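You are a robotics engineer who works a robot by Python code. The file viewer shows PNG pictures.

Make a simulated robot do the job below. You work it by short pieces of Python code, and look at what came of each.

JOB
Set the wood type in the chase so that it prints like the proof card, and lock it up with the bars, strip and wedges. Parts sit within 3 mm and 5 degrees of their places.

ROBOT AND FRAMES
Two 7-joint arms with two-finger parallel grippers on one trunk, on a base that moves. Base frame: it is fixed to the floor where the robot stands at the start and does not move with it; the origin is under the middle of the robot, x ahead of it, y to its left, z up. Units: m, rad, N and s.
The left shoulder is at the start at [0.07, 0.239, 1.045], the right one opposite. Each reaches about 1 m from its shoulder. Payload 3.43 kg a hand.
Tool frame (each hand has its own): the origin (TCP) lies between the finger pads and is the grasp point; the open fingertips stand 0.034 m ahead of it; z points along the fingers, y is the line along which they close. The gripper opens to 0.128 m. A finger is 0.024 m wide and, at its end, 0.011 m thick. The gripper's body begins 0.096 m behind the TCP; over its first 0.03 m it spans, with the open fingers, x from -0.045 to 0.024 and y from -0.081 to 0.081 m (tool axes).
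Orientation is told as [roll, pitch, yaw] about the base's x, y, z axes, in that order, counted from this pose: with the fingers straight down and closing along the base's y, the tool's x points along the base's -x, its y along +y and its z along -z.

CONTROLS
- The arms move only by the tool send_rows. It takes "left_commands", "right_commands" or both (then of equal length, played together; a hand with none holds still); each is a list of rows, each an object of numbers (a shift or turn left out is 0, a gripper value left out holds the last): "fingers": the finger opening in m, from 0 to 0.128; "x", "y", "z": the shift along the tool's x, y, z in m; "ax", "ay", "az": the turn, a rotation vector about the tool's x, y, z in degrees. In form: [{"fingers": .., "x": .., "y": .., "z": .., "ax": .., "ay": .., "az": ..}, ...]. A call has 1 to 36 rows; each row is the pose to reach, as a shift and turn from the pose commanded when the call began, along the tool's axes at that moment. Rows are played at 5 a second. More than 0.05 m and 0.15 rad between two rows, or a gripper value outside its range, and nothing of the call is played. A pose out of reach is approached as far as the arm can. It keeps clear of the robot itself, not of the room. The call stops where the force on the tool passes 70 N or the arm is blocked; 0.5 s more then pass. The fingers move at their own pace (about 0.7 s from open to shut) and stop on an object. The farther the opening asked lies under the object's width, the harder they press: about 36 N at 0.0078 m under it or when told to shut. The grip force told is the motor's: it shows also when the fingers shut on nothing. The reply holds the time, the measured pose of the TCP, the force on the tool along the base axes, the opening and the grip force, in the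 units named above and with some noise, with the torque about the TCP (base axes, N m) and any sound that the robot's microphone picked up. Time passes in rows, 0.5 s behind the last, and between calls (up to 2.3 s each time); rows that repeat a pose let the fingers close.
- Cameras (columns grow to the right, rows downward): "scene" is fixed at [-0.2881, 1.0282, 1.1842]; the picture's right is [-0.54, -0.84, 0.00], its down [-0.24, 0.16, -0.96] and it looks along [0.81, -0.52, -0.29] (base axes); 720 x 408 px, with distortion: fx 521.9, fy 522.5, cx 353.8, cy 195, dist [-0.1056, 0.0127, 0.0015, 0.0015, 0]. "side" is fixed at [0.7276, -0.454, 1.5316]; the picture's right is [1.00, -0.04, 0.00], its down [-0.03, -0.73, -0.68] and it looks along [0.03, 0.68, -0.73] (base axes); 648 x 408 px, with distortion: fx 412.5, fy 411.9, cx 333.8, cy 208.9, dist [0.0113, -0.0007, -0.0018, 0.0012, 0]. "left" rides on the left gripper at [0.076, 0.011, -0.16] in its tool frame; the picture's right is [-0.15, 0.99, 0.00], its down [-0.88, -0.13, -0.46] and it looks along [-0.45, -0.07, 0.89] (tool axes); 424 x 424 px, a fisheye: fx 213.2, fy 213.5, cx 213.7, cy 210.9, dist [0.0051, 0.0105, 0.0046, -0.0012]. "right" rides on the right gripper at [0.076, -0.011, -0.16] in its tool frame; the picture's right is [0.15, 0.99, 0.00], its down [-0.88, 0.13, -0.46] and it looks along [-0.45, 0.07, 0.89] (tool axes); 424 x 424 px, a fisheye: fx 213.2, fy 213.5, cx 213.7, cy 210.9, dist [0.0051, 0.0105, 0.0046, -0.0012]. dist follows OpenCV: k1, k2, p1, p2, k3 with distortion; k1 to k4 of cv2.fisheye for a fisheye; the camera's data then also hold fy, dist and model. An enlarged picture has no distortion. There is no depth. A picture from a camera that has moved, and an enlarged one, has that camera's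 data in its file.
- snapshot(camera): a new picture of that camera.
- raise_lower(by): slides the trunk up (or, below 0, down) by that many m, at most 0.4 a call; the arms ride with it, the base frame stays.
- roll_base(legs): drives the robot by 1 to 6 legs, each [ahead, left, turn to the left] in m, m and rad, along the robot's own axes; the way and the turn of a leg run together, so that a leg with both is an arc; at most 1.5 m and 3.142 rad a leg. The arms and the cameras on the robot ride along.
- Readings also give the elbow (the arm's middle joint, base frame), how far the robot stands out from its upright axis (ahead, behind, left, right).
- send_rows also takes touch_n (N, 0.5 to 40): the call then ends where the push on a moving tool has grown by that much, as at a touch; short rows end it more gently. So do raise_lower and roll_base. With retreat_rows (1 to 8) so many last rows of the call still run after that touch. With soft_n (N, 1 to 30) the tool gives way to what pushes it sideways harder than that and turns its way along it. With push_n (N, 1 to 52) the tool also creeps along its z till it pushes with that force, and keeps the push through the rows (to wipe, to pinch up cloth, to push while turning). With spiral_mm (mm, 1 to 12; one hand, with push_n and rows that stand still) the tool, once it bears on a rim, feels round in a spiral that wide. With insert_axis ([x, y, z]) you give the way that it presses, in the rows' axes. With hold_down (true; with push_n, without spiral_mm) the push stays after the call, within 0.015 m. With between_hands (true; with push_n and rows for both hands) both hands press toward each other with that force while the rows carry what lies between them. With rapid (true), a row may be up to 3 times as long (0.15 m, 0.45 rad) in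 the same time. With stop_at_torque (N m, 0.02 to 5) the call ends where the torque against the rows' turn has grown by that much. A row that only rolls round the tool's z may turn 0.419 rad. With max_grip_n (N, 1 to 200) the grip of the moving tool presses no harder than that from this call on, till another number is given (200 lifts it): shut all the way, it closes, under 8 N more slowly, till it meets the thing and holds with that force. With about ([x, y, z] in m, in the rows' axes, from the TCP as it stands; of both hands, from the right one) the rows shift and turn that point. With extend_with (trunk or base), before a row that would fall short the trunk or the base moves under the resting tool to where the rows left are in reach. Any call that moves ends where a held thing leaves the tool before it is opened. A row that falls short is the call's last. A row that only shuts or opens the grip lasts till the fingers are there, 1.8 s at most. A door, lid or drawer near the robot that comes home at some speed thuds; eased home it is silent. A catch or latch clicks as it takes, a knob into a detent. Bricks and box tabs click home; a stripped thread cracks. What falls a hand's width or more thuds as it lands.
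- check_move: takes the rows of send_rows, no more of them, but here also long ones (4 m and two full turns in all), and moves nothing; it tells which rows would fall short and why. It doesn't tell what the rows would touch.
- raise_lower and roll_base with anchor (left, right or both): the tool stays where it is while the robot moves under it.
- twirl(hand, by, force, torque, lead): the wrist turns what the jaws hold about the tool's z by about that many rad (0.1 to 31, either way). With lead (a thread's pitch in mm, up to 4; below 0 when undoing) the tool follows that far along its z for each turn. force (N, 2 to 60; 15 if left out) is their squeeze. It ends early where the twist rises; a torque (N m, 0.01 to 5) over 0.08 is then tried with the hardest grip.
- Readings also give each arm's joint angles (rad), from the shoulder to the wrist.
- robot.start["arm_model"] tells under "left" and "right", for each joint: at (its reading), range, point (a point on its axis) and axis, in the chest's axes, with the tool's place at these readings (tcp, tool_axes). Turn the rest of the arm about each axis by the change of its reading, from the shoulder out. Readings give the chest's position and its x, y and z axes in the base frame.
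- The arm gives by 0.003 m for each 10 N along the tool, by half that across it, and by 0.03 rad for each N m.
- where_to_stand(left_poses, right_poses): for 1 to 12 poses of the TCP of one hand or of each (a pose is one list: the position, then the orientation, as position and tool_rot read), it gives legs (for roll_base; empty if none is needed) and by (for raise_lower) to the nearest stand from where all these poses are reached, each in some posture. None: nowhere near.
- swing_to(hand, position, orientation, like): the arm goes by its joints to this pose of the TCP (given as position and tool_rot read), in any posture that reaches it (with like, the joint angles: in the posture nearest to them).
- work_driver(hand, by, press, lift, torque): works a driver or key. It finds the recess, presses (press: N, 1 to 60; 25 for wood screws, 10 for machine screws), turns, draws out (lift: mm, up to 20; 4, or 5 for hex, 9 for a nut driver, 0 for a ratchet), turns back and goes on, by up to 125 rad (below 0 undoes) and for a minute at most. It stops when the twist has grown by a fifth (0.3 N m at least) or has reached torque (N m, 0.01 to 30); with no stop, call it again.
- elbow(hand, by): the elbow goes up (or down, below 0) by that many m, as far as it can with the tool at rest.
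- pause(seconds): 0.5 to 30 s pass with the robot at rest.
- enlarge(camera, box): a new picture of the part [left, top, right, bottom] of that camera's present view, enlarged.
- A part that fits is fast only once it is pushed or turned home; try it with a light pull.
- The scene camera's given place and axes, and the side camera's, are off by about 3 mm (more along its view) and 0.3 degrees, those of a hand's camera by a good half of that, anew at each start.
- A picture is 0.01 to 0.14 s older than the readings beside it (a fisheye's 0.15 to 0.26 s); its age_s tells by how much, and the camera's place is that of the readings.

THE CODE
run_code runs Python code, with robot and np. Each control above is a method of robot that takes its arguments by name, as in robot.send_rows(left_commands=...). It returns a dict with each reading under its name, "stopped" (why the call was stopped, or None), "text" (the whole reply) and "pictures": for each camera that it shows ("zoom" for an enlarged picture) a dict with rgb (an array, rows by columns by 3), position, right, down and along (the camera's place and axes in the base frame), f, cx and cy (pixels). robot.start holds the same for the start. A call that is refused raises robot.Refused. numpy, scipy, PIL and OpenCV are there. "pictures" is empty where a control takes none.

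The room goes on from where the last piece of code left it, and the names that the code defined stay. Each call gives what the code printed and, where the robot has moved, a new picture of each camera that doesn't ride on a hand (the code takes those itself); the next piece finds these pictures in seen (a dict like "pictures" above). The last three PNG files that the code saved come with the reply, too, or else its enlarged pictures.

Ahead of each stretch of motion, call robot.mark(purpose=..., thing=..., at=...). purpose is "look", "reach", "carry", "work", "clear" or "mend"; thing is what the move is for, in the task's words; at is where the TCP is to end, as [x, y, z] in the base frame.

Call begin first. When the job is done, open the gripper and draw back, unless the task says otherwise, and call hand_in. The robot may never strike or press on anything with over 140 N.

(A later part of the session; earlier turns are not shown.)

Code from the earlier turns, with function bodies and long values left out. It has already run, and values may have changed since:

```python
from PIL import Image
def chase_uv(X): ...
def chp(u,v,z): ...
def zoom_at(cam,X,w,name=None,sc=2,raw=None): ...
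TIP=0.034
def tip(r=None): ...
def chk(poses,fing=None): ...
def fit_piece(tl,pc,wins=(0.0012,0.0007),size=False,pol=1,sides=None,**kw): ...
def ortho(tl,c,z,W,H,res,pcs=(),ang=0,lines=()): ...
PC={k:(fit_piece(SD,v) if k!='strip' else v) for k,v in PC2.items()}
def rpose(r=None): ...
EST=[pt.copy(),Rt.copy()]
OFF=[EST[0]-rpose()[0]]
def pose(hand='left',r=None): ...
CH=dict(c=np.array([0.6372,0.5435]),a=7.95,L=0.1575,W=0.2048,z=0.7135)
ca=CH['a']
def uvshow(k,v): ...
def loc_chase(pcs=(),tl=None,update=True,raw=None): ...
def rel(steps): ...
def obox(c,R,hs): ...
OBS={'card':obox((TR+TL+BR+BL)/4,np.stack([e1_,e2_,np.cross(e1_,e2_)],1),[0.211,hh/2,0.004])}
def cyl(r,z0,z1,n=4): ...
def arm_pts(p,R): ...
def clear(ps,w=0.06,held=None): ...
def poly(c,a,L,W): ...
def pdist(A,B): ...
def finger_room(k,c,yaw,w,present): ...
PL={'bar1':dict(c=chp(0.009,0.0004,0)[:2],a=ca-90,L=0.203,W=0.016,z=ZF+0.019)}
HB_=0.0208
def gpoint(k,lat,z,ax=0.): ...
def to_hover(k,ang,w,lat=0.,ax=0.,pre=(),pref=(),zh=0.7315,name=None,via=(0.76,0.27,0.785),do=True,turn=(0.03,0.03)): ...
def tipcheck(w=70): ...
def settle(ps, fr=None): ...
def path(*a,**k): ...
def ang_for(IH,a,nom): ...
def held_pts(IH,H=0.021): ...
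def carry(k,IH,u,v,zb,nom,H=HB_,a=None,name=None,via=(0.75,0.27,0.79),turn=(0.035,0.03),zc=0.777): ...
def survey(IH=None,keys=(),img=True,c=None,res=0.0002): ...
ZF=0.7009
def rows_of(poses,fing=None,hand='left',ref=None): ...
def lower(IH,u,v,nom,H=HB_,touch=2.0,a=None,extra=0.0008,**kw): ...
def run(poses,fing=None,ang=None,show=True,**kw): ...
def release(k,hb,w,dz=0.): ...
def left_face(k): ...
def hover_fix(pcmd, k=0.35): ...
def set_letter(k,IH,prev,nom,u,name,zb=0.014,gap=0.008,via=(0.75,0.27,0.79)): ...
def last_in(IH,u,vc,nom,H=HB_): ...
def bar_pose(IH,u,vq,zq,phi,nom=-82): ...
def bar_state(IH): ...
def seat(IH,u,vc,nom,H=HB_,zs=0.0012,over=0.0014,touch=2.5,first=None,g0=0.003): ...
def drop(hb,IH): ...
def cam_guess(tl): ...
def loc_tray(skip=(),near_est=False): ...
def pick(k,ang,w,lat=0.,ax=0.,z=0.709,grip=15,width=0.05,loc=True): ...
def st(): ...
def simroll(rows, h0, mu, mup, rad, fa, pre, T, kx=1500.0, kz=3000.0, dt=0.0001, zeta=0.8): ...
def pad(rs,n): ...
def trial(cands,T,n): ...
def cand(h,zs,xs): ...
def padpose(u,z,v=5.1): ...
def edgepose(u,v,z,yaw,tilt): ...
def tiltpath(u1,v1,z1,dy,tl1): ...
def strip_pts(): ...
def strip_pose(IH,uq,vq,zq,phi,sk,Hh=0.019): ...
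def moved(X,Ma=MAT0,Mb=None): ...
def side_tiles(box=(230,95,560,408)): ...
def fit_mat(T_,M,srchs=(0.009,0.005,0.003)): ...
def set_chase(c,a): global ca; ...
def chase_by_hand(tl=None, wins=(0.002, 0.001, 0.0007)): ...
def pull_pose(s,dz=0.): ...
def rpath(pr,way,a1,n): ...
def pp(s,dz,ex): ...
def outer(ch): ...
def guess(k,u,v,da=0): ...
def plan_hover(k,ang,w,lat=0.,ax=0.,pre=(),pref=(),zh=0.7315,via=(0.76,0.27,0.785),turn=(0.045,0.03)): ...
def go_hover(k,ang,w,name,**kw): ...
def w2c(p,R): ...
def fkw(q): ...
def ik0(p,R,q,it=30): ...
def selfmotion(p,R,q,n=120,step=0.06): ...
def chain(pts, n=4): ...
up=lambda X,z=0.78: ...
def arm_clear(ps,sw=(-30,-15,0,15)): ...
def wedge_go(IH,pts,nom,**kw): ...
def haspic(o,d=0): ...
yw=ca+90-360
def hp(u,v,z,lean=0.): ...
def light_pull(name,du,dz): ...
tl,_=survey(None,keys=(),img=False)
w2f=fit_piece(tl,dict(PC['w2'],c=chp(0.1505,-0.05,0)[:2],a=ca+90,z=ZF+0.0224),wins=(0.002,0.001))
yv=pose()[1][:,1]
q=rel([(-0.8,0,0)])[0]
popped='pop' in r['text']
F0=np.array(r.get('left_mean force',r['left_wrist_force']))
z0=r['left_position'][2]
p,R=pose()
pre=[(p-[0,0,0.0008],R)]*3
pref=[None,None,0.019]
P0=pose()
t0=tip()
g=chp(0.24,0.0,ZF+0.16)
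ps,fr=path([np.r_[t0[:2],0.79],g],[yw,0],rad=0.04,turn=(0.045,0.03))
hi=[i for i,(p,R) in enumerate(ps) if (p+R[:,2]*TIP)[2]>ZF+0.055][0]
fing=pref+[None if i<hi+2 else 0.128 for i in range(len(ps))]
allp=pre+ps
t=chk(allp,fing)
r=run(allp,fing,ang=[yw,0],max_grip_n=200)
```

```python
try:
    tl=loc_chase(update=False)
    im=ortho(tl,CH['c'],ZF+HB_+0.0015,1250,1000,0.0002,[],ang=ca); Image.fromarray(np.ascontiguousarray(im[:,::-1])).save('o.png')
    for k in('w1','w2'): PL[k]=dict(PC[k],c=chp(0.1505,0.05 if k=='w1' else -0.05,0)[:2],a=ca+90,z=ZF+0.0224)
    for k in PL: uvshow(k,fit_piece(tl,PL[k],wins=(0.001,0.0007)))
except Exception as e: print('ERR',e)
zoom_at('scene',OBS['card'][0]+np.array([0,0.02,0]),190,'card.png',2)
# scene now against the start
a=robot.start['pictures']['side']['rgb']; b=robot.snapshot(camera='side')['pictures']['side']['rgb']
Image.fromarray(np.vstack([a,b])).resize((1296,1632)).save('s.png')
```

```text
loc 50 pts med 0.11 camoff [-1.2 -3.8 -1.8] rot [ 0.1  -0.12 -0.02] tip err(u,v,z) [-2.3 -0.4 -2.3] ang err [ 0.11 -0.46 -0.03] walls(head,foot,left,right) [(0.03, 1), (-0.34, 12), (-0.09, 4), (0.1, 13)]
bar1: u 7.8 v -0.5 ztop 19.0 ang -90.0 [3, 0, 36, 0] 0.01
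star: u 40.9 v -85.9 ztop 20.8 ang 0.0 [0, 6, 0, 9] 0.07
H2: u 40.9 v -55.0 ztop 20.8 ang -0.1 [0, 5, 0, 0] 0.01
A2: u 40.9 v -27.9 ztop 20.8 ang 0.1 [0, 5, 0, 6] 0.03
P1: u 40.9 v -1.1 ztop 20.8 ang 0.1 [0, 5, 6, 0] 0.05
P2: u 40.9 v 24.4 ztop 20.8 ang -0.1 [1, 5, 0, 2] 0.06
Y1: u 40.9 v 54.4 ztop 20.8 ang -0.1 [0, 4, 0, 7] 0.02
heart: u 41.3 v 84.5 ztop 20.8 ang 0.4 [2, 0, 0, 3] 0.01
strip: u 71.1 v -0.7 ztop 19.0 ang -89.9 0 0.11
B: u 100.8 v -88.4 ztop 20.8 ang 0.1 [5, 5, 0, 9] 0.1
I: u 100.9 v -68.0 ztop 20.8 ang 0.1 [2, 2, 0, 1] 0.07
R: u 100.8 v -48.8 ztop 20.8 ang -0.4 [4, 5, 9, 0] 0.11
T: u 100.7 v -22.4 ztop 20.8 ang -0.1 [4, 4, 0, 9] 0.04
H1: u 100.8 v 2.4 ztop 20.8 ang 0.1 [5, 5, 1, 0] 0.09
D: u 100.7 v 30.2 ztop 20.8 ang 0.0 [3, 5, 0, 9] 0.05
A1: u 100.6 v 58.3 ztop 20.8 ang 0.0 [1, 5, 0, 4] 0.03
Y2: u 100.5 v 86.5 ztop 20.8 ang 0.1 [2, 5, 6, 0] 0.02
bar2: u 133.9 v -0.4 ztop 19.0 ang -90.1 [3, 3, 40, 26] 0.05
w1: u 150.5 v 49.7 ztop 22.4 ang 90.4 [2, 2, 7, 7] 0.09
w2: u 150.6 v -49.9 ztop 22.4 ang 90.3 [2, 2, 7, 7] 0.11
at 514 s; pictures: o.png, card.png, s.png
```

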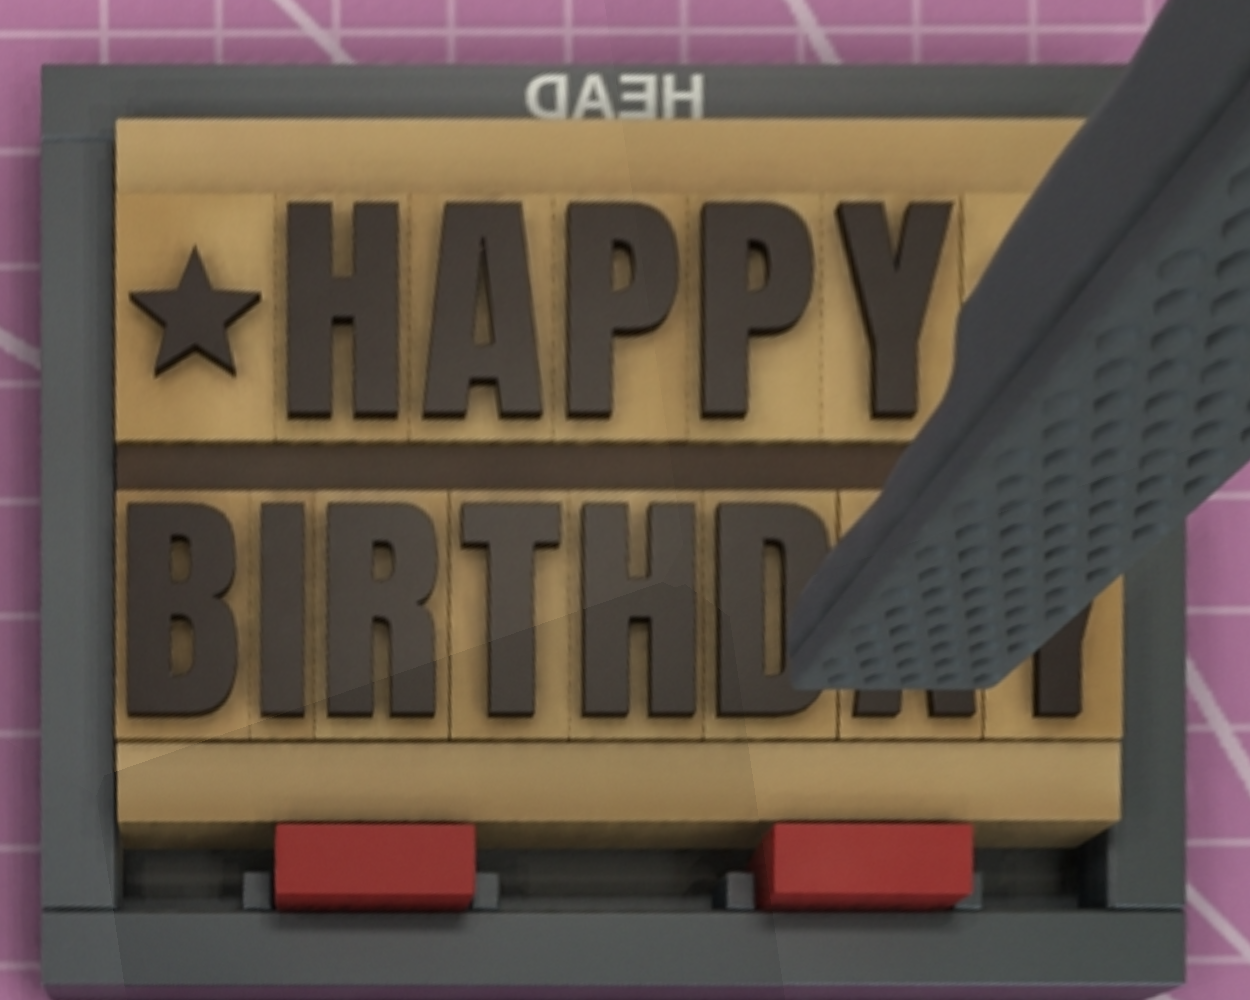

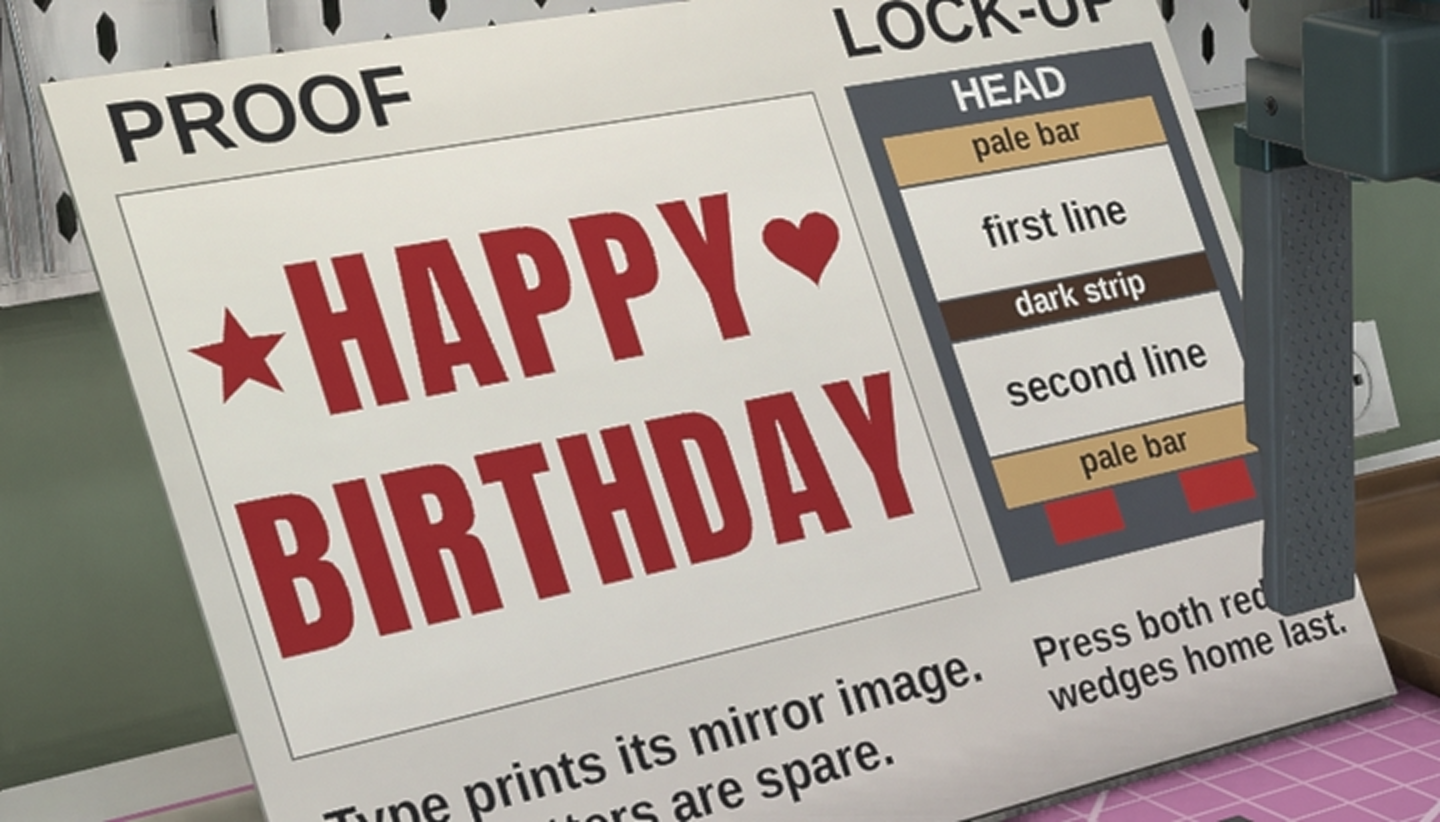

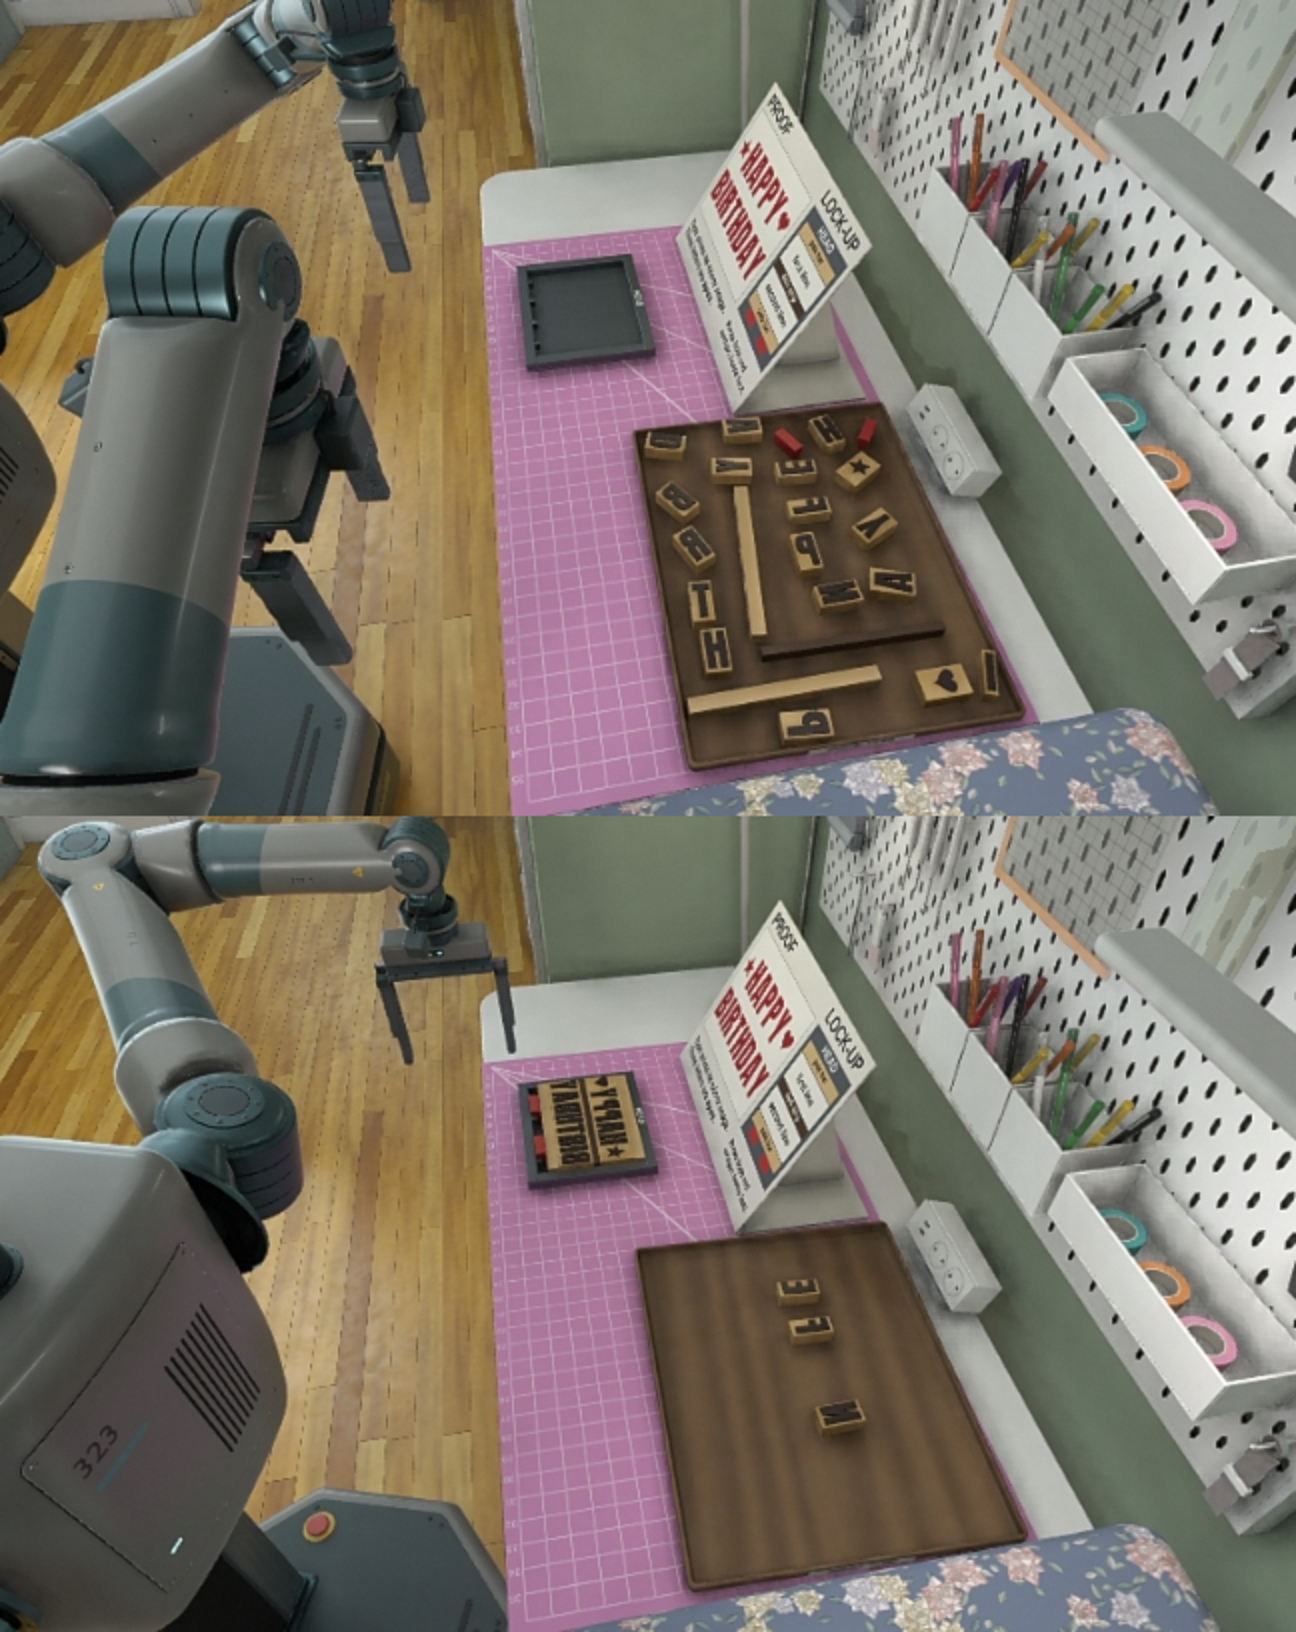

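Request:
hand_in()

```text
Handed in.
```

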